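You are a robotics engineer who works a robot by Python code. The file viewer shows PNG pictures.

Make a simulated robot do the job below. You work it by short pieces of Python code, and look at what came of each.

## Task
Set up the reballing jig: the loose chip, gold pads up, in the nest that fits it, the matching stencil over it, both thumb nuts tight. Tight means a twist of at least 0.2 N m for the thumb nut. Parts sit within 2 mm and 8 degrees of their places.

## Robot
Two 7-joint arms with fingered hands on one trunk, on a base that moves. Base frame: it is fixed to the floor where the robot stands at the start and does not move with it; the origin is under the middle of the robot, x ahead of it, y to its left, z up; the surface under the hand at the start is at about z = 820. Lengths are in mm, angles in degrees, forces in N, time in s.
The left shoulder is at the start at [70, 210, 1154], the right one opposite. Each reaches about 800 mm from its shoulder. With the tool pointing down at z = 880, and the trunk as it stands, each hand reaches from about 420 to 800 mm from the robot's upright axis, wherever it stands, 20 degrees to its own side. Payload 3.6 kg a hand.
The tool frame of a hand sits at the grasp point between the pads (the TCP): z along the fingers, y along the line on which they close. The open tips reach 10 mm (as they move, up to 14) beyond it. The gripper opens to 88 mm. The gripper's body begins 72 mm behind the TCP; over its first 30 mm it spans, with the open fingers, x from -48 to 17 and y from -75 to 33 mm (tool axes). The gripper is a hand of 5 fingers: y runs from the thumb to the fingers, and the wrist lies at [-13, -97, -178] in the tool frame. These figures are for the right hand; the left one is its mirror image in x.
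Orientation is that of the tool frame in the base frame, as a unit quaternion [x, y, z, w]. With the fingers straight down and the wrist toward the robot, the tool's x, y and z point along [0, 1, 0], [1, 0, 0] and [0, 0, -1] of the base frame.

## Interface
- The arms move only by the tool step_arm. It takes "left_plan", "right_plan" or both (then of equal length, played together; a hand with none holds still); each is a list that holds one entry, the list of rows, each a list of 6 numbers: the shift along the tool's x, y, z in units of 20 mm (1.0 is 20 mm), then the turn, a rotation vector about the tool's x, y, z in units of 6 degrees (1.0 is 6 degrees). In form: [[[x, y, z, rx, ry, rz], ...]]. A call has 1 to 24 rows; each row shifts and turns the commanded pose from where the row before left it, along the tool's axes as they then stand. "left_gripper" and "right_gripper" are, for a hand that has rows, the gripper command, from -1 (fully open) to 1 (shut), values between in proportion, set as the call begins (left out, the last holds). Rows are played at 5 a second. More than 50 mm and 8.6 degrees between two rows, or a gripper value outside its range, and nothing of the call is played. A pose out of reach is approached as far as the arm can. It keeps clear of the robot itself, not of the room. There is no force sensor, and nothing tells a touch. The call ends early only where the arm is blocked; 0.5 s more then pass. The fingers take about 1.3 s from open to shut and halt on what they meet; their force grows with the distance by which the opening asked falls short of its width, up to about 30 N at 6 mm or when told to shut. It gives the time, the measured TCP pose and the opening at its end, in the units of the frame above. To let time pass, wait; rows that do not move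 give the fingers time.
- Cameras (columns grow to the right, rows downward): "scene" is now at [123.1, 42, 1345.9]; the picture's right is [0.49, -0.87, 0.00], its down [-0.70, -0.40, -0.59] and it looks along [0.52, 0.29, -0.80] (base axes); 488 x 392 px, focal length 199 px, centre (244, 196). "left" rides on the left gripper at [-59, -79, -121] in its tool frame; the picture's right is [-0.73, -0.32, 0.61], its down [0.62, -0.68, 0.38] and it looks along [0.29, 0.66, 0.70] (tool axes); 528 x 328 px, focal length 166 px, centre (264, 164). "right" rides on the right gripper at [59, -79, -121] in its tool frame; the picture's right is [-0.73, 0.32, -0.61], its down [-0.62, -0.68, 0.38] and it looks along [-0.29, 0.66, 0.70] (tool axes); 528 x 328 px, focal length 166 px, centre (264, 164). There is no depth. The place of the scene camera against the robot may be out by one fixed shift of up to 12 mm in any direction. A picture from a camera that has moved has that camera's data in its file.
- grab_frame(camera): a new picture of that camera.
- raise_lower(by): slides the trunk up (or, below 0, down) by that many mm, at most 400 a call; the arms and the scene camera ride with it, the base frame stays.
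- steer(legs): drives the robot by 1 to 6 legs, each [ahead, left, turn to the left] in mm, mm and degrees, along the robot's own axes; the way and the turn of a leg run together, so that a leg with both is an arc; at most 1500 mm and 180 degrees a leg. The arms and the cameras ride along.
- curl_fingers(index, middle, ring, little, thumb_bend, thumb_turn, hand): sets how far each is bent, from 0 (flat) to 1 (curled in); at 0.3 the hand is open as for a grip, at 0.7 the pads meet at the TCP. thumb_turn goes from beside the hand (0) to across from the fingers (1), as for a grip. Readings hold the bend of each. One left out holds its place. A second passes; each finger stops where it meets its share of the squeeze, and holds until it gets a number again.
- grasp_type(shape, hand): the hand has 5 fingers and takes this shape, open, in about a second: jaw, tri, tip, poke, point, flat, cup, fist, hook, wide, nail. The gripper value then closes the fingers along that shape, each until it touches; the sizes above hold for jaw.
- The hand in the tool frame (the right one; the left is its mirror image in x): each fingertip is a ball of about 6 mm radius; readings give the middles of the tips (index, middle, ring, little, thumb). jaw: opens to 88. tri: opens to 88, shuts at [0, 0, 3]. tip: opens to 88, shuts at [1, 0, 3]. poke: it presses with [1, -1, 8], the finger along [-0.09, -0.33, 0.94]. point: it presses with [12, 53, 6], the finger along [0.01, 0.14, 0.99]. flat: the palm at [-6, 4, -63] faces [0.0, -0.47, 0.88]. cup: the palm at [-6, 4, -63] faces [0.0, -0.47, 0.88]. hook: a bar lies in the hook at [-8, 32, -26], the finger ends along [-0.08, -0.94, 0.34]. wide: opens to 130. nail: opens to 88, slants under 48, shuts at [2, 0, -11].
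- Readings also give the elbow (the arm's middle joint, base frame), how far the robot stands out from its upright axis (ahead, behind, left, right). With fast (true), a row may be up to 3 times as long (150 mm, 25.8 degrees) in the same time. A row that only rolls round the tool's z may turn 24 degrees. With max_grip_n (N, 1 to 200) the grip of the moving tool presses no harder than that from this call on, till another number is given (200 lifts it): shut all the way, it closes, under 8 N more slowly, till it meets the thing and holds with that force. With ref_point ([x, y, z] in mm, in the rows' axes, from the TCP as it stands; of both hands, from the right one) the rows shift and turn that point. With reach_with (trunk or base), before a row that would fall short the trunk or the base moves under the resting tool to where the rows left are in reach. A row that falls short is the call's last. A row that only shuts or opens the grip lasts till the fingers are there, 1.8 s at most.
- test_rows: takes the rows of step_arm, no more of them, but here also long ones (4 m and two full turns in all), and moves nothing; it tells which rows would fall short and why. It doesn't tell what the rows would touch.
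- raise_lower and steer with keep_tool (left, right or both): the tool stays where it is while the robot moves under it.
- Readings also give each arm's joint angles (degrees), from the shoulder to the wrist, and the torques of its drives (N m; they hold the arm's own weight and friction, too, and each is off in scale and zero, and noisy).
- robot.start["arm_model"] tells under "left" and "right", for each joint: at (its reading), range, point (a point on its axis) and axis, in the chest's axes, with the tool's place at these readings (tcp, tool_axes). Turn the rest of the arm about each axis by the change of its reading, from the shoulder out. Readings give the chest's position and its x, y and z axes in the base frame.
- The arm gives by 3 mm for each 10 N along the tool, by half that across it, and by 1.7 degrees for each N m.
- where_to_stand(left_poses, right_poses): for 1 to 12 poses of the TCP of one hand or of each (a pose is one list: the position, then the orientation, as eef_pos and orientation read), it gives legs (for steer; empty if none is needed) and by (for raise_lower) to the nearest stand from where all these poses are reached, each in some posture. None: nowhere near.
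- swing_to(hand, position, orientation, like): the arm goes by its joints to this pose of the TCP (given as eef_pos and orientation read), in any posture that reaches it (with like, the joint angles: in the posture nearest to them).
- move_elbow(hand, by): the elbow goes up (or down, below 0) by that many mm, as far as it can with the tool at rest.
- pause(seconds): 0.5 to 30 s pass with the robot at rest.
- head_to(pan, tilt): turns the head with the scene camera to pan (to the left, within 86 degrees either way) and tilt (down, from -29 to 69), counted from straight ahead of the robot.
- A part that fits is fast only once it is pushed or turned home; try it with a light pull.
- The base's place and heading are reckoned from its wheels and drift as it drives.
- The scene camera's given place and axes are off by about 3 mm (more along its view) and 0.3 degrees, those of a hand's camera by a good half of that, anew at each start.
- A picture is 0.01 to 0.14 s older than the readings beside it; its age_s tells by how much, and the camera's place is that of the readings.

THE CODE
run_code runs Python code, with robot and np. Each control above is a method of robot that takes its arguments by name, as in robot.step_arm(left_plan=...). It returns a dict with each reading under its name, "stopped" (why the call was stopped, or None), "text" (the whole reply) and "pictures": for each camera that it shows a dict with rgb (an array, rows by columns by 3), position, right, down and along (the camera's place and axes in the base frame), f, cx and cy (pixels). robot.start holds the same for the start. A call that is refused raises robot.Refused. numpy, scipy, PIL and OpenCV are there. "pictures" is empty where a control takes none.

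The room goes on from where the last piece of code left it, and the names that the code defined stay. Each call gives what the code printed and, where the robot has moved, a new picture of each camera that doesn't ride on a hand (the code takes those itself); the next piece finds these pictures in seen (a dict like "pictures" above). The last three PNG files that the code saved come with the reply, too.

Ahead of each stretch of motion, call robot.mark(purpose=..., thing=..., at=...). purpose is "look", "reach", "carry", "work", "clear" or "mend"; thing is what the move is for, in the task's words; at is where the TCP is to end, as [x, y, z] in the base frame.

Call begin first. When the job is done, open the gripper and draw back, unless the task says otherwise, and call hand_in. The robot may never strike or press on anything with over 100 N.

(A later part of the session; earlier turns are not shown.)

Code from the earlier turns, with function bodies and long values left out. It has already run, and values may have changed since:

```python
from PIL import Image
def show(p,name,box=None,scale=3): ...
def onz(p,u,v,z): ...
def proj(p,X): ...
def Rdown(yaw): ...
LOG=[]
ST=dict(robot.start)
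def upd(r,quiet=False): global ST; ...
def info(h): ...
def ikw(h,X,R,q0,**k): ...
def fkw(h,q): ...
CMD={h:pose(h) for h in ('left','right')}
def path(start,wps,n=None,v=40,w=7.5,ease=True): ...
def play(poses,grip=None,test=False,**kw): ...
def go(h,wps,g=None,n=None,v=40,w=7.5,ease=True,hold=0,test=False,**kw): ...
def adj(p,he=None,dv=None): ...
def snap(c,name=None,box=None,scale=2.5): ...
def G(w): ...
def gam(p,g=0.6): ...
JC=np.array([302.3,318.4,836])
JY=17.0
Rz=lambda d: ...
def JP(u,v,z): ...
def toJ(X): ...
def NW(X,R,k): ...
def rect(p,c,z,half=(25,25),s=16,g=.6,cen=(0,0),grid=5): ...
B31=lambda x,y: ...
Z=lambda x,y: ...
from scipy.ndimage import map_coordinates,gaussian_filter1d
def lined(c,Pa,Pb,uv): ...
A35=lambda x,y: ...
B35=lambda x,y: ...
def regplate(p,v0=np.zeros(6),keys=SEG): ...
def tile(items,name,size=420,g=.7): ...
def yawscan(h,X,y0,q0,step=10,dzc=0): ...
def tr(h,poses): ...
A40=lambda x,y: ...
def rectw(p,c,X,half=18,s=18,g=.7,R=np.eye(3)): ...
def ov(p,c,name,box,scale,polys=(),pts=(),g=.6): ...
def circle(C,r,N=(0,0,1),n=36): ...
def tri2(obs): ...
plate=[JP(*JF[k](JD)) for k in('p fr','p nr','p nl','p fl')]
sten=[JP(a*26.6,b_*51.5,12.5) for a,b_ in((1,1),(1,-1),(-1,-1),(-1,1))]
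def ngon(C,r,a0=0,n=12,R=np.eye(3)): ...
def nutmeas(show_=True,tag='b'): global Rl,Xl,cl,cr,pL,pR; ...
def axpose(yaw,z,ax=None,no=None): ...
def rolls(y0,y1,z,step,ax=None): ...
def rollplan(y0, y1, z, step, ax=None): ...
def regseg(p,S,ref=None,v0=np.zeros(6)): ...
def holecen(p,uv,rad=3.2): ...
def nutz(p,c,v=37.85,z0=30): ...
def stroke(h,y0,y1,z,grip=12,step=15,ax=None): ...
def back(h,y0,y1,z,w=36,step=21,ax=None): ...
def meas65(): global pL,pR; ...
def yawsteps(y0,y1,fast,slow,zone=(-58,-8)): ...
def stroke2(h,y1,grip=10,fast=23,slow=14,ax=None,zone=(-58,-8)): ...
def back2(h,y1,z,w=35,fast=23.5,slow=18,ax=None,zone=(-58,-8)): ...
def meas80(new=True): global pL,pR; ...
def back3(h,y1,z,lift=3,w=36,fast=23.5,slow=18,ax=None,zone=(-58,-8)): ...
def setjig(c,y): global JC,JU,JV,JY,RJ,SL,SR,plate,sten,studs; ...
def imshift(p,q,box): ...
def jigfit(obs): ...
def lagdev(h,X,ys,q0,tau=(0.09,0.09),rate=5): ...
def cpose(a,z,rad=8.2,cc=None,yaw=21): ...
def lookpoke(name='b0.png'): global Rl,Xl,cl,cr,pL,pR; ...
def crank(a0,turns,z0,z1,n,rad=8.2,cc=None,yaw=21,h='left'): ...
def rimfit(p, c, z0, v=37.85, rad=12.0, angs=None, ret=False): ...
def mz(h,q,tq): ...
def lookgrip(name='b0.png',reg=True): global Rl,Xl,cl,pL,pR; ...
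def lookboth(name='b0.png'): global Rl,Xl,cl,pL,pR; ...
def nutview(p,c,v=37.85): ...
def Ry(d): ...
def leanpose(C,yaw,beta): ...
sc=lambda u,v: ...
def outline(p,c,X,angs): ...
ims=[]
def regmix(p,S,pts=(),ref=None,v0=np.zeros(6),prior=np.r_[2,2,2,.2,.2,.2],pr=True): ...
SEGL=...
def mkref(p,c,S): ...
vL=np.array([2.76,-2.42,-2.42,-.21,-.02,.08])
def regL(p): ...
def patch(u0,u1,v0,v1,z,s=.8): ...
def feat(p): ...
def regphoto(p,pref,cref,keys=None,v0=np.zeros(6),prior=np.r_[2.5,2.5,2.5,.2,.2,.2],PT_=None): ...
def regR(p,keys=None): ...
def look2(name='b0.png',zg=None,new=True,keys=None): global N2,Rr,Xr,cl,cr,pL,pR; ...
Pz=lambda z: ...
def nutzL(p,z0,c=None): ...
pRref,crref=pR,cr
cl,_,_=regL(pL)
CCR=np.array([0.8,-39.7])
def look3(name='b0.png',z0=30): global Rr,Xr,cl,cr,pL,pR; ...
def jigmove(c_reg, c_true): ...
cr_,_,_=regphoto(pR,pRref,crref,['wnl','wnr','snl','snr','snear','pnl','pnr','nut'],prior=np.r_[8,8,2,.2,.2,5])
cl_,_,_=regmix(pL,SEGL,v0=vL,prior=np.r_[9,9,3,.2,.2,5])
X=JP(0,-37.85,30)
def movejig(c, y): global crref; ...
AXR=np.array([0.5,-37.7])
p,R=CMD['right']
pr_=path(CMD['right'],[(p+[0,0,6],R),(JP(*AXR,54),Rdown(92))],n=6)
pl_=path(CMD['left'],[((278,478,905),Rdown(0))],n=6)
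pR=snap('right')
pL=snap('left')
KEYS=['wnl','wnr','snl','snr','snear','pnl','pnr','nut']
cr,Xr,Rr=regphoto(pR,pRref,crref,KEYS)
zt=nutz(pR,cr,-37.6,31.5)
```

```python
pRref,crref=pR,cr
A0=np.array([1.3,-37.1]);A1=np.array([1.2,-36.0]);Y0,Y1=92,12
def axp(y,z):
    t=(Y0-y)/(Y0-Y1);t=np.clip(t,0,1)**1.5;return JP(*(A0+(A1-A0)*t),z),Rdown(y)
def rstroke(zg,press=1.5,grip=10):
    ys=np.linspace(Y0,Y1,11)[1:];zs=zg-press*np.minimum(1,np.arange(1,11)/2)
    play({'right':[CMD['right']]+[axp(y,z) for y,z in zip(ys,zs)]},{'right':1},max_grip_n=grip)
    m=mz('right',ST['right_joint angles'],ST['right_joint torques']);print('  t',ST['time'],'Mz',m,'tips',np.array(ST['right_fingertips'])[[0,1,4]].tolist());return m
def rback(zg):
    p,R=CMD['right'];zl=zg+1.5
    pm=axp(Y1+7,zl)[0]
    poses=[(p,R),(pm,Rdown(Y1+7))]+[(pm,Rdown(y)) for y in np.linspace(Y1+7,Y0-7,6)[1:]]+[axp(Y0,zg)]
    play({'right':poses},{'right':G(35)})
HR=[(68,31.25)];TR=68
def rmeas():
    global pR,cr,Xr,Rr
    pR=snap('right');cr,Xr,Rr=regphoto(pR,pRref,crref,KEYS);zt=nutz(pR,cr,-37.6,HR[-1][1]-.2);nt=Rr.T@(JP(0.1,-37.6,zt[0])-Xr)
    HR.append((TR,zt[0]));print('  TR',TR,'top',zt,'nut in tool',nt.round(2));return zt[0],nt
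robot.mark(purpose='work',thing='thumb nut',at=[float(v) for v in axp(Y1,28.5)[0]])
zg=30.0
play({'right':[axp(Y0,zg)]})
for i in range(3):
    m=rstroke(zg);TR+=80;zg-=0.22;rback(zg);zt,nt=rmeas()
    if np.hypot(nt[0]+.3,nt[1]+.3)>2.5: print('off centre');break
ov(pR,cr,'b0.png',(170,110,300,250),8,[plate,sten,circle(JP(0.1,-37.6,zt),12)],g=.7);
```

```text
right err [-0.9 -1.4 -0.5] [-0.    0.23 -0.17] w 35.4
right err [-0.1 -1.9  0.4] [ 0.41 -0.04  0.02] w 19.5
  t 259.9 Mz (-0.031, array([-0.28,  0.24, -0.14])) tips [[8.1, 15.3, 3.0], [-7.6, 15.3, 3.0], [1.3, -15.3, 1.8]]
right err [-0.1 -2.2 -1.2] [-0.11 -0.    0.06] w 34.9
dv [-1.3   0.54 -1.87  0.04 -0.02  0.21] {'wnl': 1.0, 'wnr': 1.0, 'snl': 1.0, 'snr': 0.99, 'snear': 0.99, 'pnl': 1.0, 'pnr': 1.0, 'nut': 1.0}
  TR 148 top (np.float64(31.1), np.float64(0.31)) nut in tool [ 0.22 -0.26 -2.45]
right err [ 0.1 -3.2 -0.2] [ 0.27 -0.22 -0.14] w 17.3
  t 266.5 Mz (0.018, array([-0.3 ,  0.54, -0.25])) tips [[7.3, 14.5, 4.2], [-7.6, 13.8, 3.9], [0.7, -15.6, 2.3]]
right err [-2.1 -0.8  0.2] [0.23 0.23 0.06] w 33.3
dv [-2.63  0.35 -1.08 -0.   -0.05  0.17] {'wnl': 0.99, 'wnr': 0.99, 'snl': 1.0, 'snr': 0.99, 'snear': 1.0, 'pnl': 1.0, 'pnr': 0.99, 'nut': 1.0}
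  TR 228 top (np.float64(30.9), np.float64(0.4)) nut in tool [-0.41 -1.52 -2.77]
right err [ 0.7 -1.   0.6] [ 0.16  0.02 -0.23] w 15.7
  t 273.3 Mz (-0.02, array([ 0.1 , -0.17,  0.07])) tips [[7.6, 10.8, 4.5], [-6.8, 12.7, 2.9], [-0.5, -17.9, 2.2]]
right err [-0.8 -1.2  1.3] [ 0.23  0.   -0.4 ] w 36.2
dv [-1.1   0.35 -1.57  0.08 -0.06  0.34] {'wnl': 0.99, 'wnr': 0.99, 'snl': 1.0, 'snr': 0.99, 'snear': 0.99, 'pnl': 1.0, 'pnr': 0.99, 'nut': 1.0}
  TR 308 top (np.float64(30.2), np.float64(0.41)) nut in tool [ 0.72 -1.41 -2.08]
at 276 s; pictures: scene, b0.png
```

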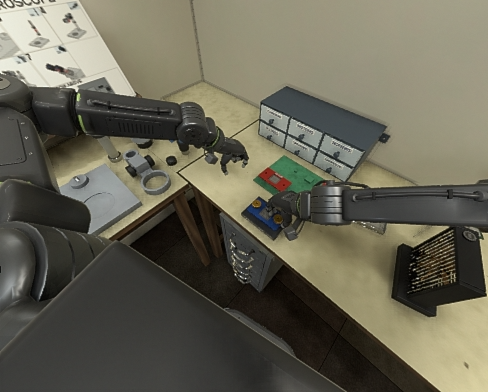

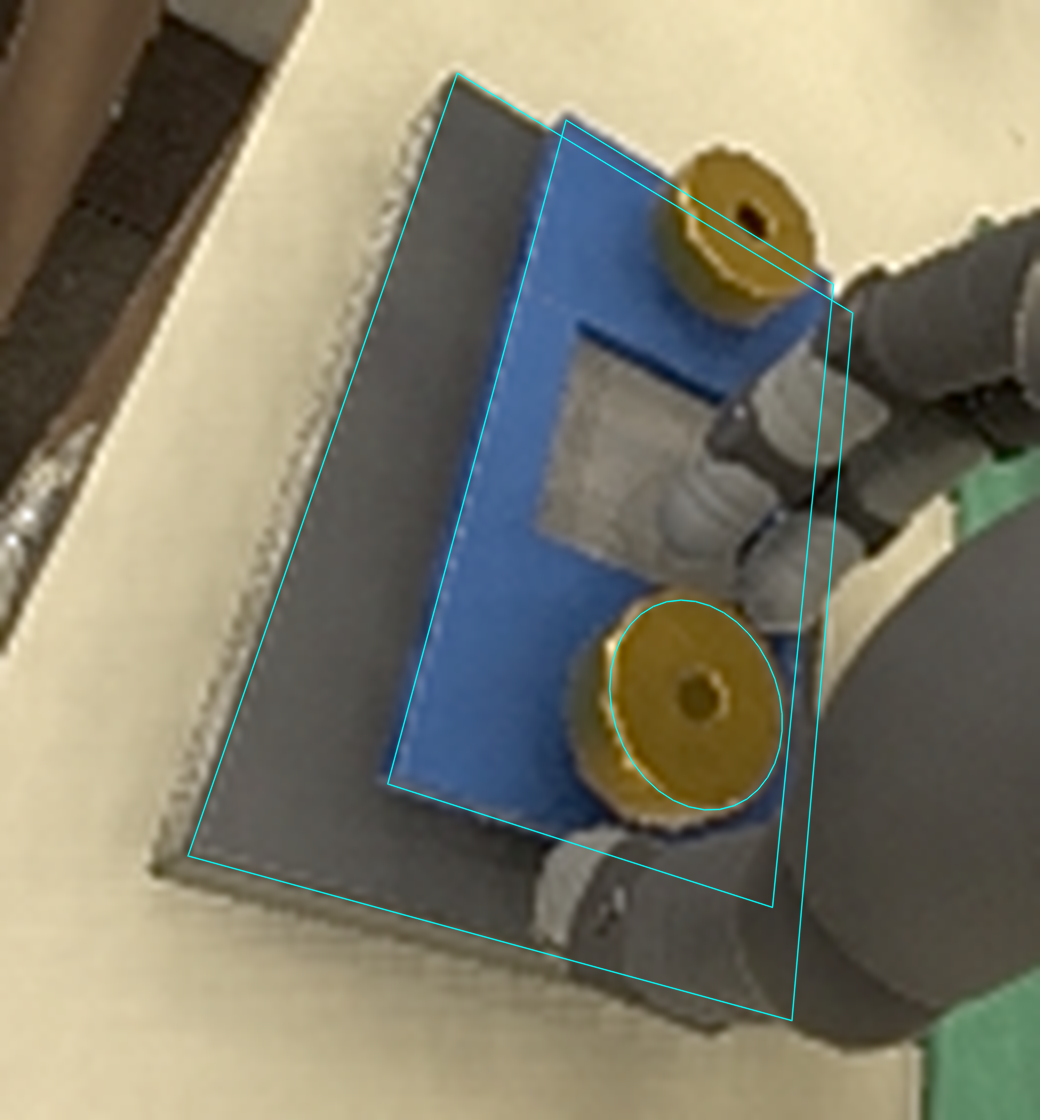

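```python
A0=A0+[-0.3,-0.5];A1=A1+[0,-0.3]
def runs(n):
    global zg,TR,zt,nt
    for i in range(n):
        m=rstroke(zg);TR+=80
        if m[0]>0.085: print('twist rises');break
        zg=max(26.5,zg-0.22);rback(zg);zt,nt=rmeas()
        if np.hypot(nt[0]+.3,nt[1]+.3)>2.8: print('off centre');break
    ov(pR,cr,'b0.png',(170,110,300,250),8,[plate,sten,circle(JP(0.1,-37.6,zt),12)],g=.7)
runs(6);print(HR)
```

```text
right err [ 0.1 -0.9 -0.5] [ 0.14  0.18 -0.39] w 16.2
  t 279.6 Mz (0.055, array([ 0.1 ,  0.31, -0.12])) tips [[7.4, 12.5, 3.8], [-7.4, 14.1, 3.6], [-1.8, -17.5, 2.3]]
right err [-0.2  0.4  1.8] [ 0.   -0.11  0.18] w 36.2
dv [-2.25  0.46 -1.39  0.04 -0.02  0.2 ] {'wnl': 0.99, 'wnr': 0.99, 'snl': 1.0, 'snr': 0.99, 'snear': 0.99, 'pnl': 1.0, 'pnr': 0.99, 'nut': 1.0}
  TR 388 top (np.float64(30.35), np.float64(0.43)) nut in tool [ 0.53 -1.38 -1.76]
right err [ 1.1 -1.3  1.7] [ 0.16  0.02 -0.39] w 17.7
  t 286.0 Mz (-0.035, array([-0.05, -0.15,  0.05])) tips [[7.8, 12.9, 3.3], [-6.9, 14.2, 3.9], [-1.0, -16.9, 2.5]]
right err [-1.4 -0.   1. ] [ 0.34  0.01 -0.17] w 36.1
dv [-1.6   1.02 -0.93  0.02  0.01  0.25] {'wnl': 0.99, 'wnr': 0.99, 'snl': 1.0, 'snr': 0.99, 'snear': 0.99, 'pnl': 1.0, 'pnr': 0.99, 'nut': 1.0}
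  TR 468 top (np.float64(30.05), np.float64(0.53)) nut in tool [-0.6  -1.2  -2.23]
right err [ 0.8 -1.1  1.5] [ 0.06  0.25 -0.23] w 20.2
  t 292.5 Mz (0.037, array([-0.76, -0.19,  0.2 ])) tips [[6.4, 12.9, 3.4], [-8.4, 15.2, 2.7], [-1.0, -16.7, 2.0]]
right err [ 0.1 -0.2  1.1] [ 0.11  0.   -0.17] w 35.0
dv [-1.32  0.84 -1.12  0.07  0.03  0.17] {'wnl': 1.0, 'wnr': 1.0, 'snl': 1.0, 'snr': 1.0, 'snear': 0.99, 'pnl': 1.0, 'pnr': 0.99, 'nut': 1.0}
  TR 548 top (np.float64(29.8), np.float64(0.49)) nut in tool [ 0.58 -0.48 -1.82]
right err [ 0.4 -2.   0.6] [-0.27  0.22  0.09] w 19.1
  t 299.2 Mz (0.015, array([-0.19,  0.89, -0.45])) tips [[7.8, 14.8, 2.8], [-7.9, 13.6, 3.0], [-0.8, -15.6, 2.0]]
right err [-1.3  0.5  1.2] [0.11 0.12 0.06] w 36.2
dv [-0.78  0.61 -0.58  0.01 -0.05  0.24] {'wnl': 0.99, 'wnr': 0.99, 'snl': 1.0, 'snr': 1.0, 'snear': 0.99, 'pnl': 1.0, 'pnr': 0.99, 'nut': 1.0}
  TR 628 top (np.float64(29.8), np.float64(0.38)) nut in tool [-0.39 -1.83 -1.96]
right err [ 1.9 -0.6  1.3] [ 0.25 -0.06 -0.23] w 17.2
  t 306.3 Mz (0.053, array([ 0.05, -0.36,  0.24])) tips [[6.6, 12.4, 3.3], [-7.5, 13.1, 3.3], [0.2, -17.0, 2.3]]
right err [-1.5 -0.6 -0.2] [ 0.   -0.23  0.06] w 35.1
dv [-0.67  0.17 -1.34 -0.01 -0.05  0.23] {'wnl': 0.99, 'wnr': 1.0, 'snl': 1.0, 'snr': 0.99, 'snear': 1.0, 'pnl': 1.0, 'pnr': 0.99, 'nut': 1.0}
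  TR 708 top (np.float64(29.45), np.float64(0.36)) nut in tool [-0.91 -1.25 -1.95]
right err [0.5 0.3 1. ] [ 0.09 -0.07 -0.39] w 17.3
  t 312.7 Mz (0.016, array([-0.02, -0.32,  0.19])) tips [[8.0, 12.4, 3.9], [-7.7, 14.6, 4.0], [-1.0, -17.2, 1.9]]
right err [-0.4 -0.4  1.3] [ 0.11  0.23 -0.17] w 32.7
dv [-1.48  1.6  -0.66  0.07  0.04  0.16] {'wnl': 1.0, 'wnr': 1.0, 'snl': 1.0, 'snr': 0.99, 'snear': 0.99, 'pnl': 1.0, 'pnr': 0.99, 'nut': 1.0}
  TR 788 top (np.float64(29.15), np.float64(0.5)) nut in tool [ 0.08 -1.32 -1.84]
[(68, 31.25), (148, np.float64(31.1)), (228, np.float64(30.9)), (308, np.float64(30.2)), (388, np.float64(30.35)), (468, np.float64(30.05)), (548, np.float64(29.8)), (628, np.float64(29.8)), (708, np.float64(29.45)), (788, np.float64(29.15))]
at 316 s; pictures: scene, b0.png
```

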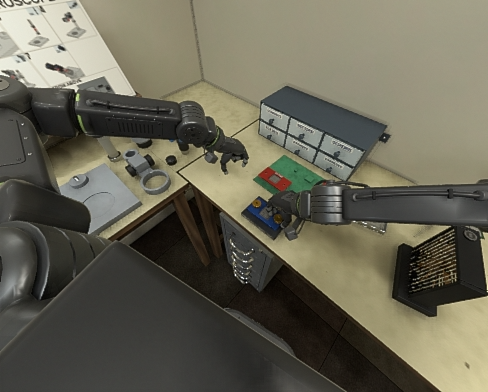

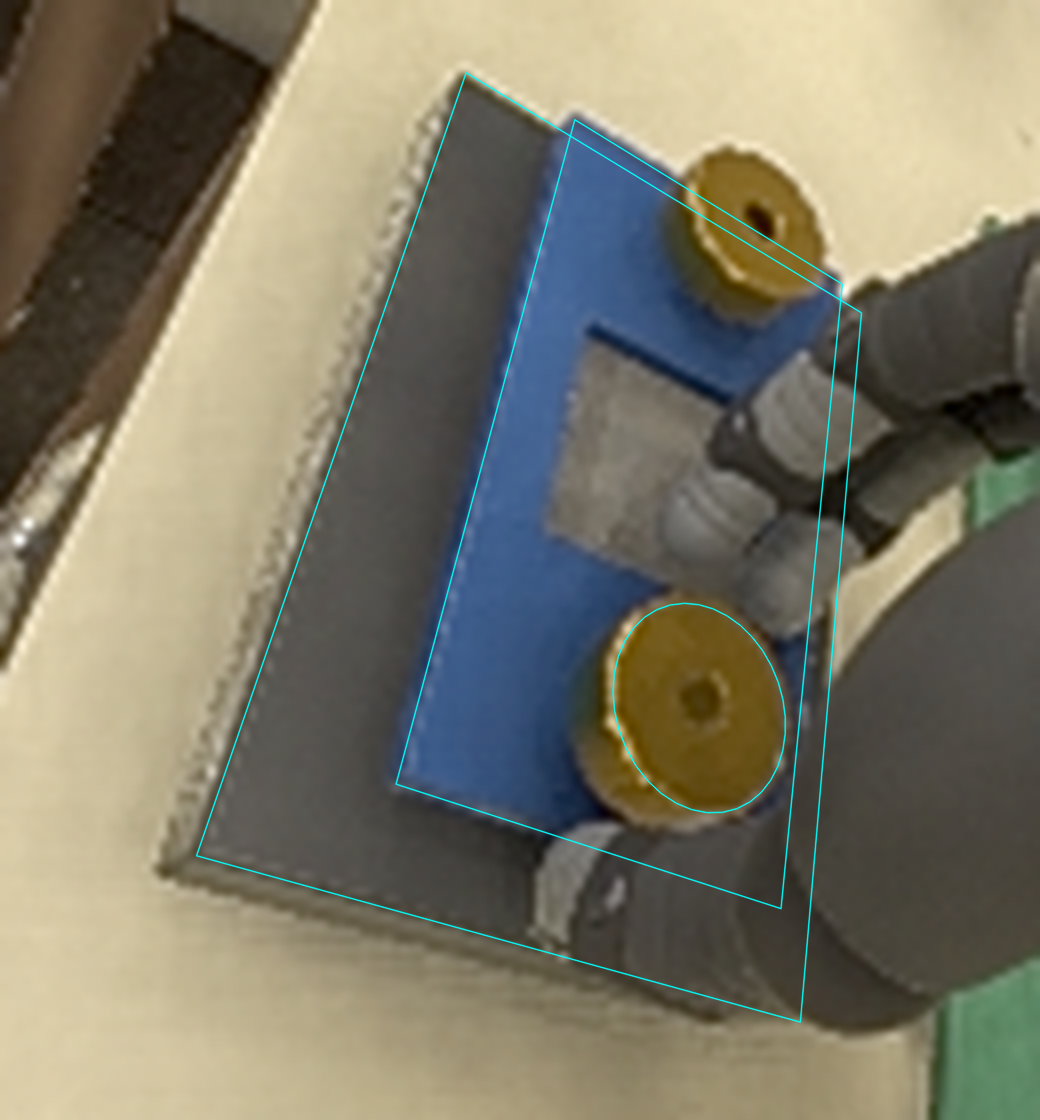

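```python
A0=A0+[-0.1,-0.5]
runs(6);print(HR[-7:],zg)
```

```text
right err [-1.5 -2.6  0.8] [ 0.39  0.12 -0.3 ] w 18.2
  t 319.5 Mz (-0.026, array([-0.56,  0.6 , -0.31])) tips [[6.8, 15.3, 3.8], [-6.7, 14.2, 3.4], [-1.6, -15.8, 1.5]]
right err [0.4 0.1 1.9] [ 0.11  0.35 -0.05] w 35.4
dv [-1.19 -0.06 -0.35  0.04 -0.03  0.22] {'wnl': 0.99, 'wnr': 0.99, 'snl': 1.0, 'snr': 0.99, 'snear': 0.99, 'pnl': 1.0, 'pnr': 0.99, 'nut': 1.0}
  TR 868 top (np.float64(29.1), np.float64(0.42)) nut in tool [ 0.4  -0.8  -1.09]
right err [-0.4 -1.4  1.7] [ 0.09 -0.07 -0.23] w 18.8
  t 326.0 Mz (-0.07, array([-0.28, -0.24,  0.08])) tips [[7.9, 13.9, 3.3], [-8.2, 13.6, 3.1], [-1.1, -18.1, 2.5]]
right err [-0.   0.6 -0.2] [-0.01  0.34 -0.05] w 35.0
dv [-0.57  0.2  -1.75  0.    0.01  0.28] {'wnl': 0.99, 'wnr': 0.99, 'snl': 1.0, 'snr': 0.99, 'snear': 0.99, 'pnl': 1.0, 'pnr': 0.99, 'nut': 1.0}
  TR 948 top (np.float64(29.15), np.float64(0.51)) nut in tool [ 0.06 -1.23 -2.65]
right err [ 0.3 -0.3  1.4] [ 0.06  0.25 -0.23] w 19.3
  t 332.6 Mz (-0.016, array([-0.33, -0.1 ,  0.06])) tips [[7.4, 13.4, 3.5], [-7.9, 15.0, 3.4], [-2.1, -16.8, 1.9]]
right err [ 0.9 -0.1  0.1] [ 0.11  0.   -0.05] w 35.3
dv [-1.34  0.42  0.02  0.11  0.03  0.2 ] {'wnl': 1.0, 'wnr': 1.0, 'snl': 1.0, 'snr': 1.0, 'snear': 0.99, 'pnl': 1.0, 'pnr': 0.98, 'nut': 1.0}
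  TR 1028 top (np.float64(28.8), np.float64(0.5)) nut in tool [ 0.97 -1.07 -2.17]
right err [ 0.6 -1.1  2.1] [ 0.25 -0.06 -0.23] w 17.4
  t 339.3 Mz (0.003, array([ 0.08,  1.15, -0.63])) tips [[7.7, 13.9, 2.9], [-6.4, 13.2, 2.5], [-2.0, -17.0, 2.1]]
right err [-0.5  0.9  2.8] [ 0.11  0.12 -0.05] w 35.5
dv [-2.26  0.77 -0.84  0.04 -0.02  0.26] {'wnl': 0.99, 'wnr': 1.0, 'snl': 1.0, 'snr': 0.99, 'snear': 0.99, 'pnl': 1.0, 'pnr': 0.99, 'nut': 1.0}
  TR 1108 top (np.float64(28.75), np.float64(0.51)) nut in tool [-0.04 -1.22 -1.4 ]
right err [ 0.6 -0.3  3. ] [ 0.32  0.03 -0.07] w 17.9
  t 346.0 Mz (0.049, array([ 0.02,  0.13, -0.02])) tips [[7.1, 11.4, 3.1], [-6.6, 14.2, 3.8], [-0.4, -17.4, 1.9]]
right err [-0.  -1.4  1.2] [0.11 0.23 0.06] w 35.6
dv [-1.5   0.53 -1.22  0.04 -0.03  0.27] {'wnl': 1.0, 'wnr': 1.0, 'snl': 1.0, 'snr': 0.99, 'snear': 1.0, 'pnl': 1.0, 'pnr': 0.99, 'nut': 1.0}
  TR 1188 top (np.float64(28.3), np.float64(0.38)) nut in tool [ 0.21  0.03 -1.72]
right err [ 1.2 -1.   2.8] [ 0.25 -0.06 -0.23] w 17.6
  t 352.6 Mz (0.018, array([-0.35,  0.7 , -0.34])) tips [[6.7, 13.6, 3.3], [-7.8, 14.8, 4.1], [-1.9, -17.2, 1.4]]
right err [-0.9  1.3  0.5] [0.23 0.12 0.06] w 34.2
dv [-2.25  0.2   0.04 -0.13  0.02  0.36] {'wnl': 0.99, 'wnr': 1.0, 'snl': 1.0, 'snr': 0.99, 'snear': 1.0, 'pnl': 1.0, 'pnr': 0.99, 'nut': 1.0}
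  TR 1268 top (np.float64(28.6), np.float64(0.18)) nut in tool [-0.23 -1.19 -2.59]
[(788, np.float64(29.15)), (868, np.float64(29.1)), (948, np.float64(29.15)), (1028, np.float64(28.8)), (1108, np.float64(28.75)), (1188, np.float64(28.3)), (1268, np.float64(28.6))] 26.700000000000017
at 356 s; pictures: scene, b0.png
```

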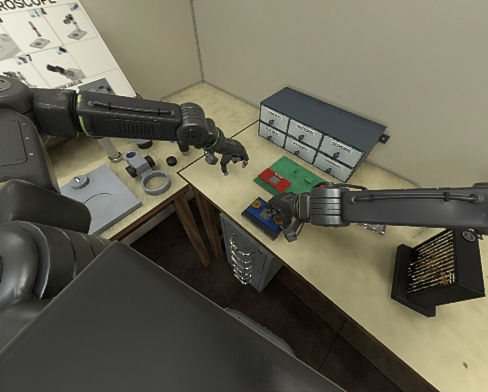

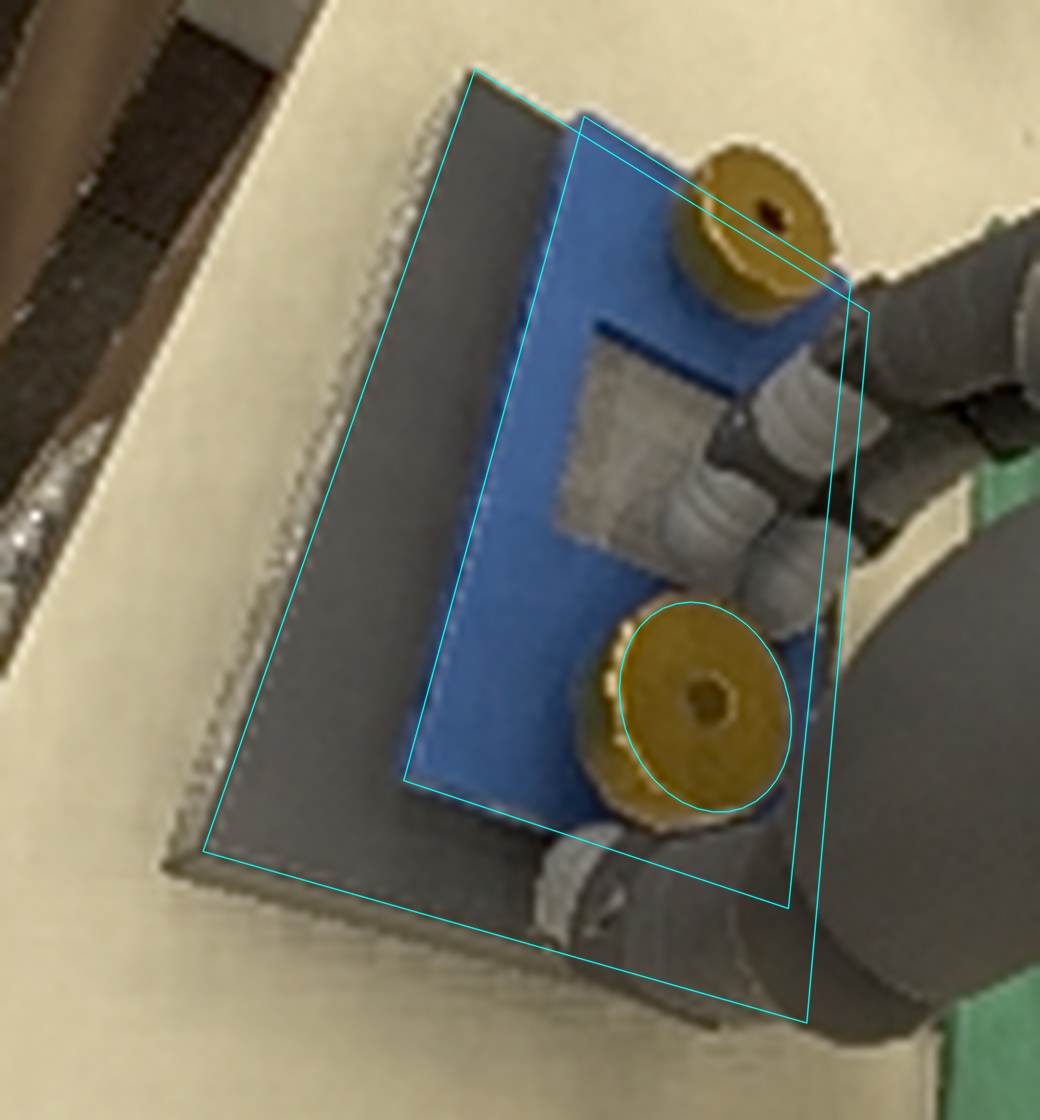

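```python
vL=np.array([1.3,0,-1,0,0,0])
SEGL={'near':((-41.13,-35,0),(-41.13,55,0)),'far':((41.13,0,0),(41.13,55,0)),'left':((-35,61.04,0),(35,61.04,0)),'right':((-34,-61.04,0),(-27,-61.04,0))}
def half(ya,yb,zg,first,press=1.5,grip=10):
    ys=np.linspace(ya,yb,6)[1:];zs=zg-press*(np.minimum(1,np.arange(1,6)/2) if first else np.ones(5))
    poses=([CMD['right']] if first else [])+[axp(y,z) for y,z in zip(ys,zs)]
    play({'right':poses},{'right':1} if first else None,**({'max_grip_n':grip} if first else {}))
    m=mz('right',ST['right_joint angles'],ST['right_joint torques']);tp=np.array(ST['right_fingertips'])[[0,1,4]]
    print('  t',ST['time'],'Mz',m,'tips',tp.tolist());return m,tp
def seated(m,tp): return m[0]>0.08 or tp[2,0]<-3.2 or abs(tp[0,1]-tp[1,1])>4.5
def lmeas():
    global pL,cl
    pL=snap('left');cl,_,_=regmix(pL,SEGL,v0=vL,pr=False);z=nutzL(pL,28,cl);print('  left cam top',z);return z
def cyc():
    global TR,zg
    m,tp=half(92,52,zg,True);TR+=40
    if seated(m,tp): print('SEATED?');return True
    m,tp=half(52,12,zg,False);TR+=40;lmeas()
    if seated(m,tp): print('SEATED?');return True
    zg=max(26.5,zg-.2);rback(zg);rmeas();return False
for i in range(2):
    if cyc():break
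ov(pL,cl,'b0.png',(330,10,528,200),6,[plate,circle(JP(0.1,-37.55,27.4),12),circle(JP(0.1,-37.55,27.4),2.7),circle(JP(0,37.85,27.4),12),circle(JP(0,37.85,27.4),2.7)],g=.7);
```

```text
right err [ 0.6 -0.   1.8] [ 0.    0.   -0.07] w 16.8
  t 358.2 Mz (0.089, array([ 0.26, -0.22,  0.19])) tips [[7.4, 13.3, 2.9], [-8.0, 12.1, 4.1], [-1.3, -17.4, 2.4]]
SEATED?
at 358 s; pictures: scene, b0.png
```

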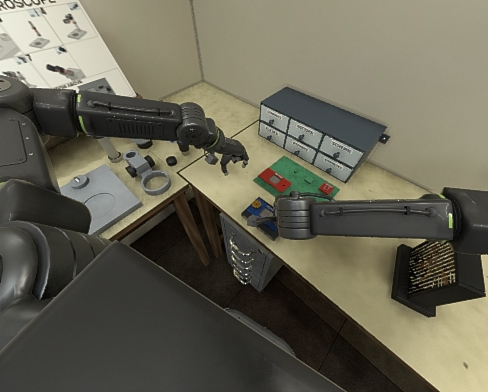

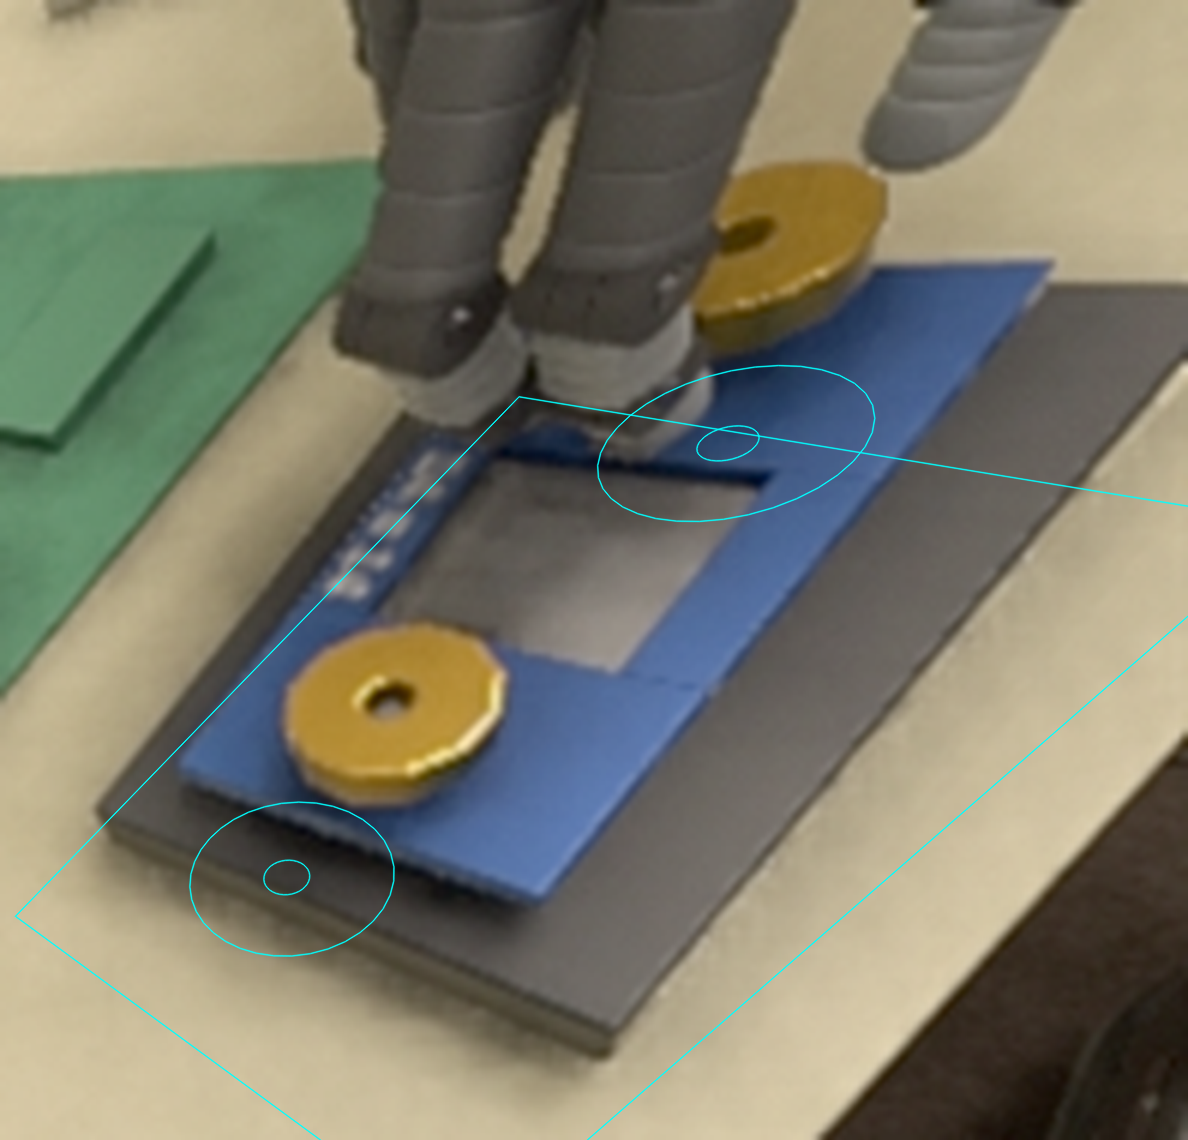

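```python
lmeas();cl,_,_=regmix(pL,SEGL,v0=vL)
ov(pL,cl,'b0.png',(330,10,528,200),6,[plate,circle(JP(0.1,-37.55,27.4),12),circle(JP(0.1,-37.55,27.4),2.7),circle(JP(0,37.85,27.4),12),circle(JP(0,37.85,27.4),2.7)],g=.7);
```

```text
left cam top (np.float64(28.25), np.float64(0.18))
dv [ 1.12 -1.94 -2.45  0.01 -0.02 -0.  ] rms 0.99 {'near': np.float64(-0.02), 'far': np.float64(0.03), 'left': np.float64(0.2), 'right': np.float64(-0.0)} []
at 358 s; pictures: b0.png
```

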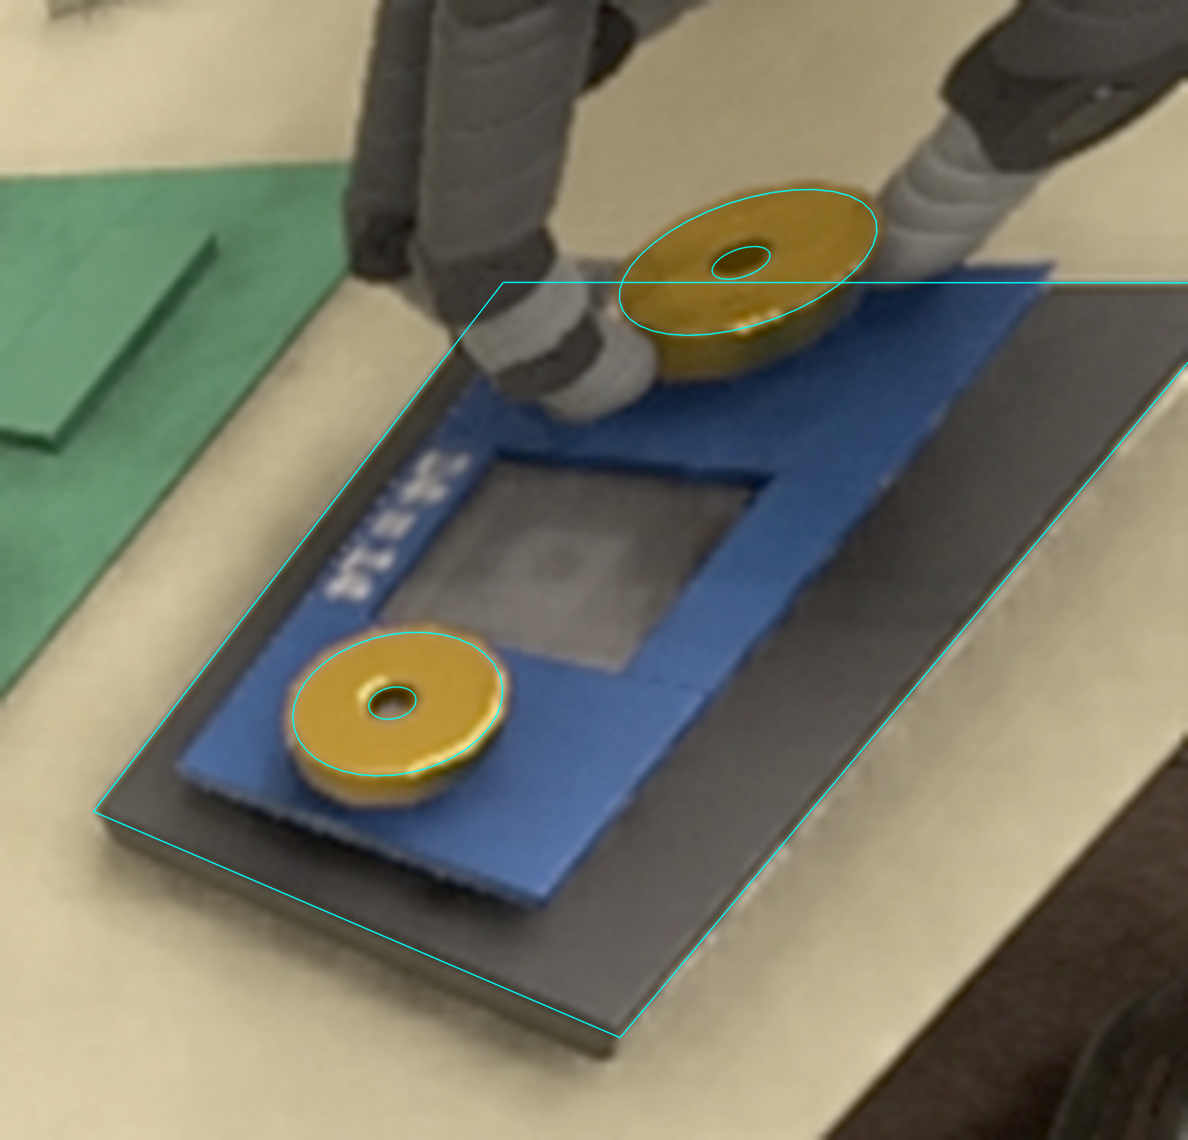

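```python
def seated(m,tp): return m[0]>0.125 or tp[2,0]<-3.2 or abs(tp[0,1]-tp[1,1])>4.5
m,tp=half(52,12,zg,False);TR+=40;lmeas()
if not seated(m,tp):
    zg=26.5;rback(zg);rmeas()
    for i in range(3):
        if cyc():break
else: print('SEATED?')
pL=snap('left');cl,_,_=regmix(pL,SEGL,v0=vL)
ov(pL,cl,'b0.png',(330,10,528,200),6,[plate,circle(JP(0.1,-37.55,27.4),12),circle(JP(0.1,-37.55,27.4),2.7),circle(JP(0,37.85,27.4),12),circle(JP(0,37.85,27.4),2.7)],g=.7);
```

```text
right err [ 1.3 -1.2  1.6] [ 0.07  0.09 -0.23] w 16.8
  t 359.8 Mz (-0.008, array([ 0.58, -0.01, -0.05])) tips [[7.4, 13.3, 2.9], [-8.0, 12.1, 4.1], [-1.3, -17.4, 2.4]]
  left cam top (np.float64(28.05), np.float64(0.27))
right err [-0.3 -0.2 -0.1] [-0.01  0.34 -0.17] w 35.9
dv [-1.41 -0.42 -0.19 -0.01 -0.04  0.24] {'wnl': 0.99, 'wnr': 0.99, 'snl': 1.0, 'snr': 0.99, 'snear': 0.99, 'pnl': 1.0, 'pnr': 0.99, 'nut': 1.0}
  TR 1348 top (np.float64(28.15), np.float64(0.38)) nut in tool [ 0.58 -0.29 -2.31]
right err [-1.  -0.6  1.8] [-0.07  0.15 -0.17] w 18.3
  t 365.4 Mz (0.093, array([ 0.23, -0.13,  0.15])) tips [[6.8, 12.2, 3.0], [-6.6, 13.9, 3.1], [-0.4, -18.5, 2.1]]
right err [-0.4 -1.9  1.8] [-0.02  0.16 -0.14] w 17.7
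  t 366.9 Mz (0.036, array([-0.48,  0.21, -0.05])) tips [[6.8, 12.2, 3.0], [-6.6, 13.9, 3.1], [0.3, -16.9, 1.7]]
  left cam top (np.float64(27.9), np.float64(0.06))
right err [-0.7  0.5  1.4] [ 0.23  0.23 -0.05] w 35.3
dv [-2.31  0.36 -1.86  0.03  0.04  0.22] {'wnl': 0.99, 'wnr': 0.99, 'snl': 1.0, 'snr': 1.0, 'snear': 0.99, 'pnl': 1.0, 'pnr': 0.99, 'nut': 1.0}
  TR 1428 top (np.float64(27.55), np.float64(0.54)) nut in tool [ 0.5  -0.88 -1.84]
right err [ 1.  -1.   0.5] [-0.03  0.25 -0.17] w 16.9
  t 372.5 Mz (0.029, array([-0.17, -0.08,  0.08])) tips [[7.8, 12.9, 2.9], [-8.4, 14.0, 3.0], [-1.1, -16.9, 1.9]]
right err [ 1.3 -1.6  1.9] [ 0.18 -0.14 -0.23] w 16.6
  t 374.0 Mz (0.06, array([ 0.1 ,  0.83, -0.4 ])) tips [[6.9, 12.7, 2.9], [-7.7, 14.0, 4.8], [-2.3, -17.3, 1.4]]
  left cam top (np.float64(28.0), np.float64(0.09))
right err [0.1 0.6 2.7] [ 0.23  0.23 -0.05] w 35.9
dv [-0.99  0.86 -1.31  0.02 -0.    0.27] {'wnl': 0.99, 'wnr': 1.0, 'snl': 1.0, 'snr': 0.99, 'snear': 0.99, 'pnl': 1.0, 'pnr': 0.99, 'nut': 1.0}
  TR 1508 top (np.float64(27.3), np.float64(0.43)) nut in tool [ 0.35 -1.17 -0.61]
right err [ 1.2 -0.6  2.4] [ 0.15  0.07 -0.17] w 17.3
  t 379.4 Mz (0.067, array([0.2 , 0.04, 0.03])) tips [[7.3, 12.7, 4.7], [-7.1, 13.4, 3.3], [-1.1, -16.8, 2.0]]
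right err [ 0.8 -1.9  2.4] [ 0.43 -0.2   0.02] w 17.3
  t 380.9 Mz (0.078, array([-0.01,  0.4 , -0.14])) tips [[7.3, 12.7, 4.7], [-8.4, 13.8, 3.1], [-1.7, -17.0, 2.5]]
  left cam top (np.float64(27.8), np.float64(0.13))
right err [-0.5  0.4  1.3] [ 0.23 -0.11  0.06] w 33.6
dv [-1.1   0.73 -1.24 -0.03  0.01  0.14] {'wnl': 0.99, 'wnr': 1.0, 'snl': 1.0, 'snr': 1.0, 'snear': 0.99, 'pnl': 1.0, 'pnr': 0.99, 'nut': 1.0}
  TR 1588 top (np.float64(27.3), np.float64(0.55)) nut in tool [ 0.54 -0.71 -1.58]
dv [ 2.14 -1.42 -2.8  -0.1   0.02  0.12] rms 0.96 {'near': np.float64(-0.04), 'far': np.float64(0.08), 'left': np.float64(0.11), 'right': np.float64(-0.02)} []
at 384 s; pictures: scene, b0.png
```

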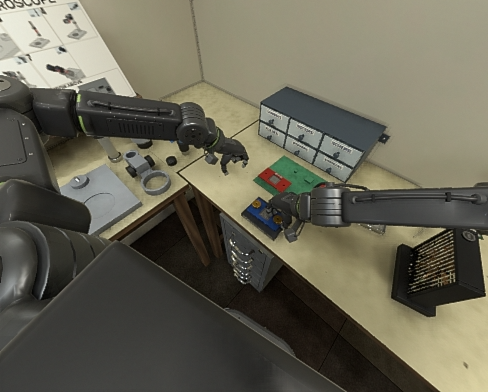

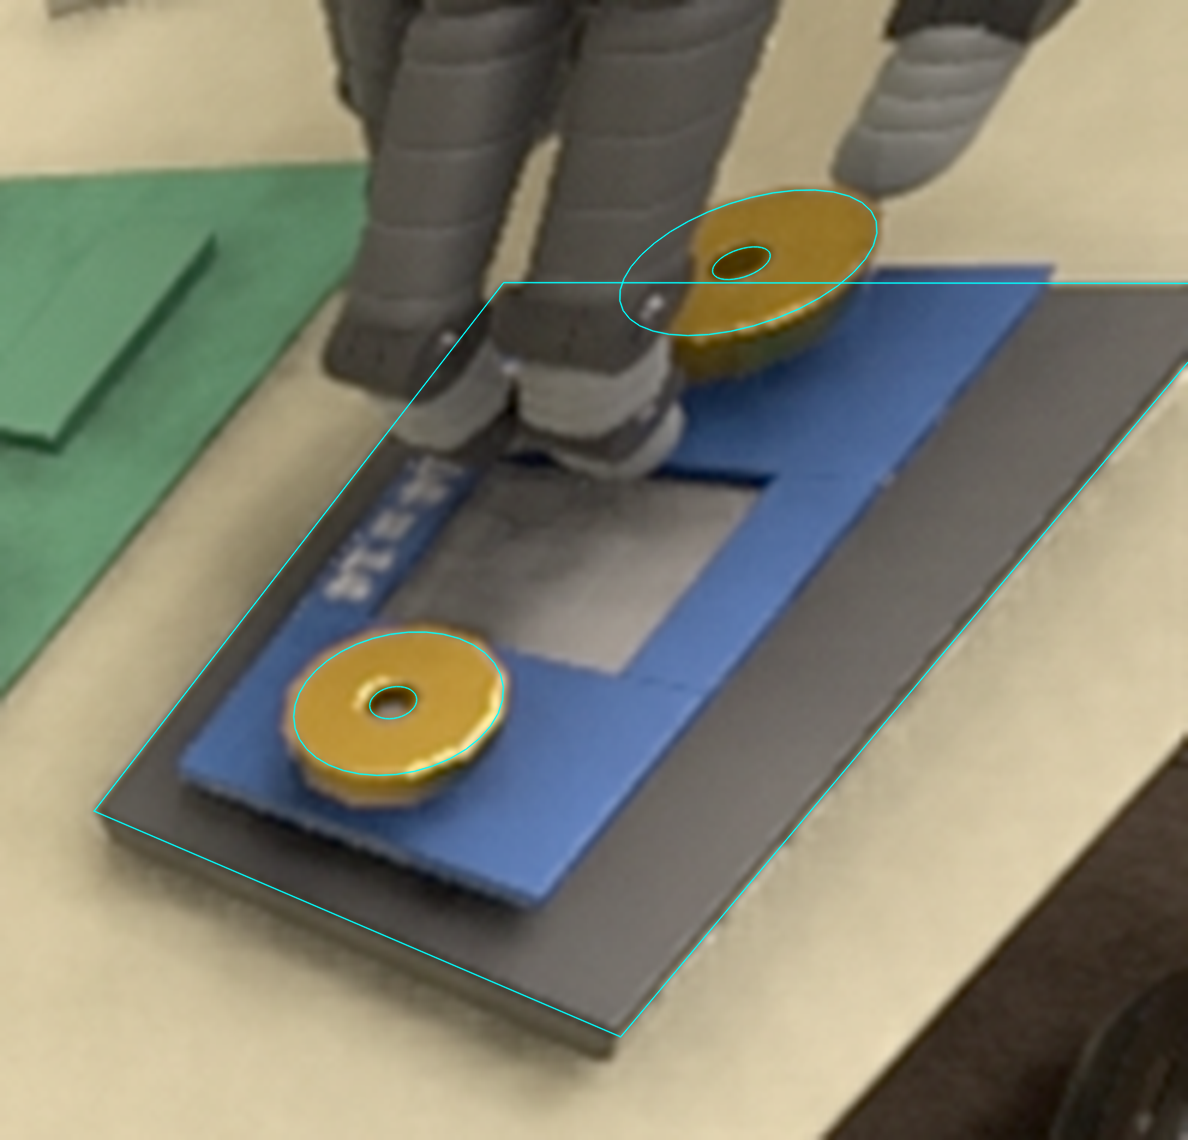

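```python
def phase12(p,c,X,angs,rad=(10.5,14.5),ret=False):
    im=p['rgb'].astype(float);out=[]
    rr=np.arange(rad[0],rad[1],.04)
    for a in angs:
        e=np.array([np.cos(np.radians(a)),np.sin(np.radians(a)),0]);uv=proj(c,X+rr[:,None]*e)
        pr=np.stack([map_coordinates(im[...,k],[uv[:,1]-.5,uv[:,0]-.5],order=3) for k in range(3)],1)
        g=np.linalg.norm(np.gradient(gaussian_filter1d(pr,6,axis=0),axis=0),axis=1);w=np.clip(g-.5*g.max(),0,None);out.append((w*rr).sum()/w.sum())
    out=np.array(out);t=np.radians(angs);tt=(angs-angs.mean())/50
    A=np.c_[np.ones_like(t),tt,tt**2,tt**3,np.cos(12*t),np.sin(12*t)];k=np.linalg.lstsq(A,out,rcond=None)[0]
    return round((np.degrees(np.arctan2(k[5],k[4]))/12)%30,1),round(np.hypot(k[4],k[5]),2)
RP=[p for p in LOG if p['cam']=='right' and p['st']['time']>330]
ims=[]
for p in RP:
    import io,contextlib
    with contextlib.redirect_stdout(io.StringIO()): c,_,_=regphoto(p,pRref,crref,KEYS)
    z=nutz(p,c,-37.6,28)[0];X=JP(0.1,-37.6,z)
    ims.append(rect(p,c,z,(17,17),11,.7,(0,-37.6),100))
    print(p['st']['time'],z,phase12(p,c,X,np.arange(-10,150,2.)))
Image.fromarray(np.concatenate([np.concatenate(ims[:4],1),np.concatenate(ims[-4:],1)],0)).save('b0.png')
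LP=[p for p in LOG if p['cam']=='left' and p['st']['time']>357];ims=[]
for p in LP:
    c,_,_=regmix(p,SEGL,v0=vL,pr=False);z=nutzL(p,28,c)[0];print('L',p['st']['time'],z,phase12(p,c,JP(0.1,-37.55,z),np.arange(-125,-15,2.)));ims.append(rect(p,c,z,(17,17),11,.7,(0,-37.6),100))
Image.fromarray(np.concatenate([np.concatenate(ims[:4],1),np.concatenate(ims[-4:],1)],0)).save('b1.png')
```

```text
Traceback (most recent call last):
  File "code155", line 11, in <module>
    RP=[p for p in LOG if p['cam']=='right' and p['st']['time']>330]
                                                ~~~~~~~^^^^^^^^
KeyError: 'time'
at 384 s; pictures: none, as the robot has not moved
```

```python
import io,contextlib
RP=[p for p in LOG if p['cam']=='right' and p['st'].get('time',0)>330]
ims=[]
for p in RP:
    with contextlib.redirect_stdout(io.StringIO()): c,_,_=regphoto(p,pRref,crref,KEYS)
    z=nutz(p,c,-37.6,28)[0];X=JP(0.1,-37.6,z)
    ims.append(rect(p,c,z,(17,17),11,.7,(0,-37.6),100))
    print(p['st']['time'],z,phase12(p,c,X,np.arange(-10,150,2.)))
Image.fromarray(np.concatenate([np.concatenate(ims[:4],1),np.concatenate(ims[-4:],1)],0)).save('b0.png')
LP=[p for p in LOG if p['cam']=='left' and p['st'].get('time',0)>357];ims=[]
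for p in LP:
    c,_,_=regmix(p,SEGL,v0=vL,pr=False);z=nutzL(p,28,c)[0];print('L',p['st']['time'],z,phase12(p,c,JP(0.1,-37.55,z),np.arange(-125,-15,2.)));ims.append(rect(p,c,z,(17,17),11,.7,(0,-37.6),100))
Image.fromarray(np.concatenate([np.concatenate(ims[:4],1),np.concatenate(ims[-4:],1)],0)).save('b1.png')
```

```text
335.7 28.8 (np.float64(1.4), np.float64(0.18))
342.2 28.75 (np.float64(16.7), np.float64(0.09))
349.0 28.3 (np.float64(5.1), np.float64(0.16))
355.6 28.6 (np.float64(28.9), np.float64(0.03))
362.9 28.15 (np.float64(2.0), np.float64(0.16))
369.9 27.55 (np.float64(22.6), np.float64(0.15))
377.0 27.3 (np.float64(6.4), np.float64(0.19))
384.1 27.3 (np.float64(24.5), np.float64(0.1))
L 358.2 28.25 (np.float64(13.3), np.float64(0.21))
L 359.8 28.05 (np.float64(3.8), np.float64(0.19))
L 366.9 27.9 (np.float64(21.9), np.float64(0.2))
L 374.0 28.0 (np.float64(6.8), np.float64(0.15))
L 380.9 27.8 (np.float64(25.7), np.float64(0.17))
L 384.1 27.4 (np.float64(28.1), np.float64(0.22))
at 384 s; pictures: b0.png, b1.png
```

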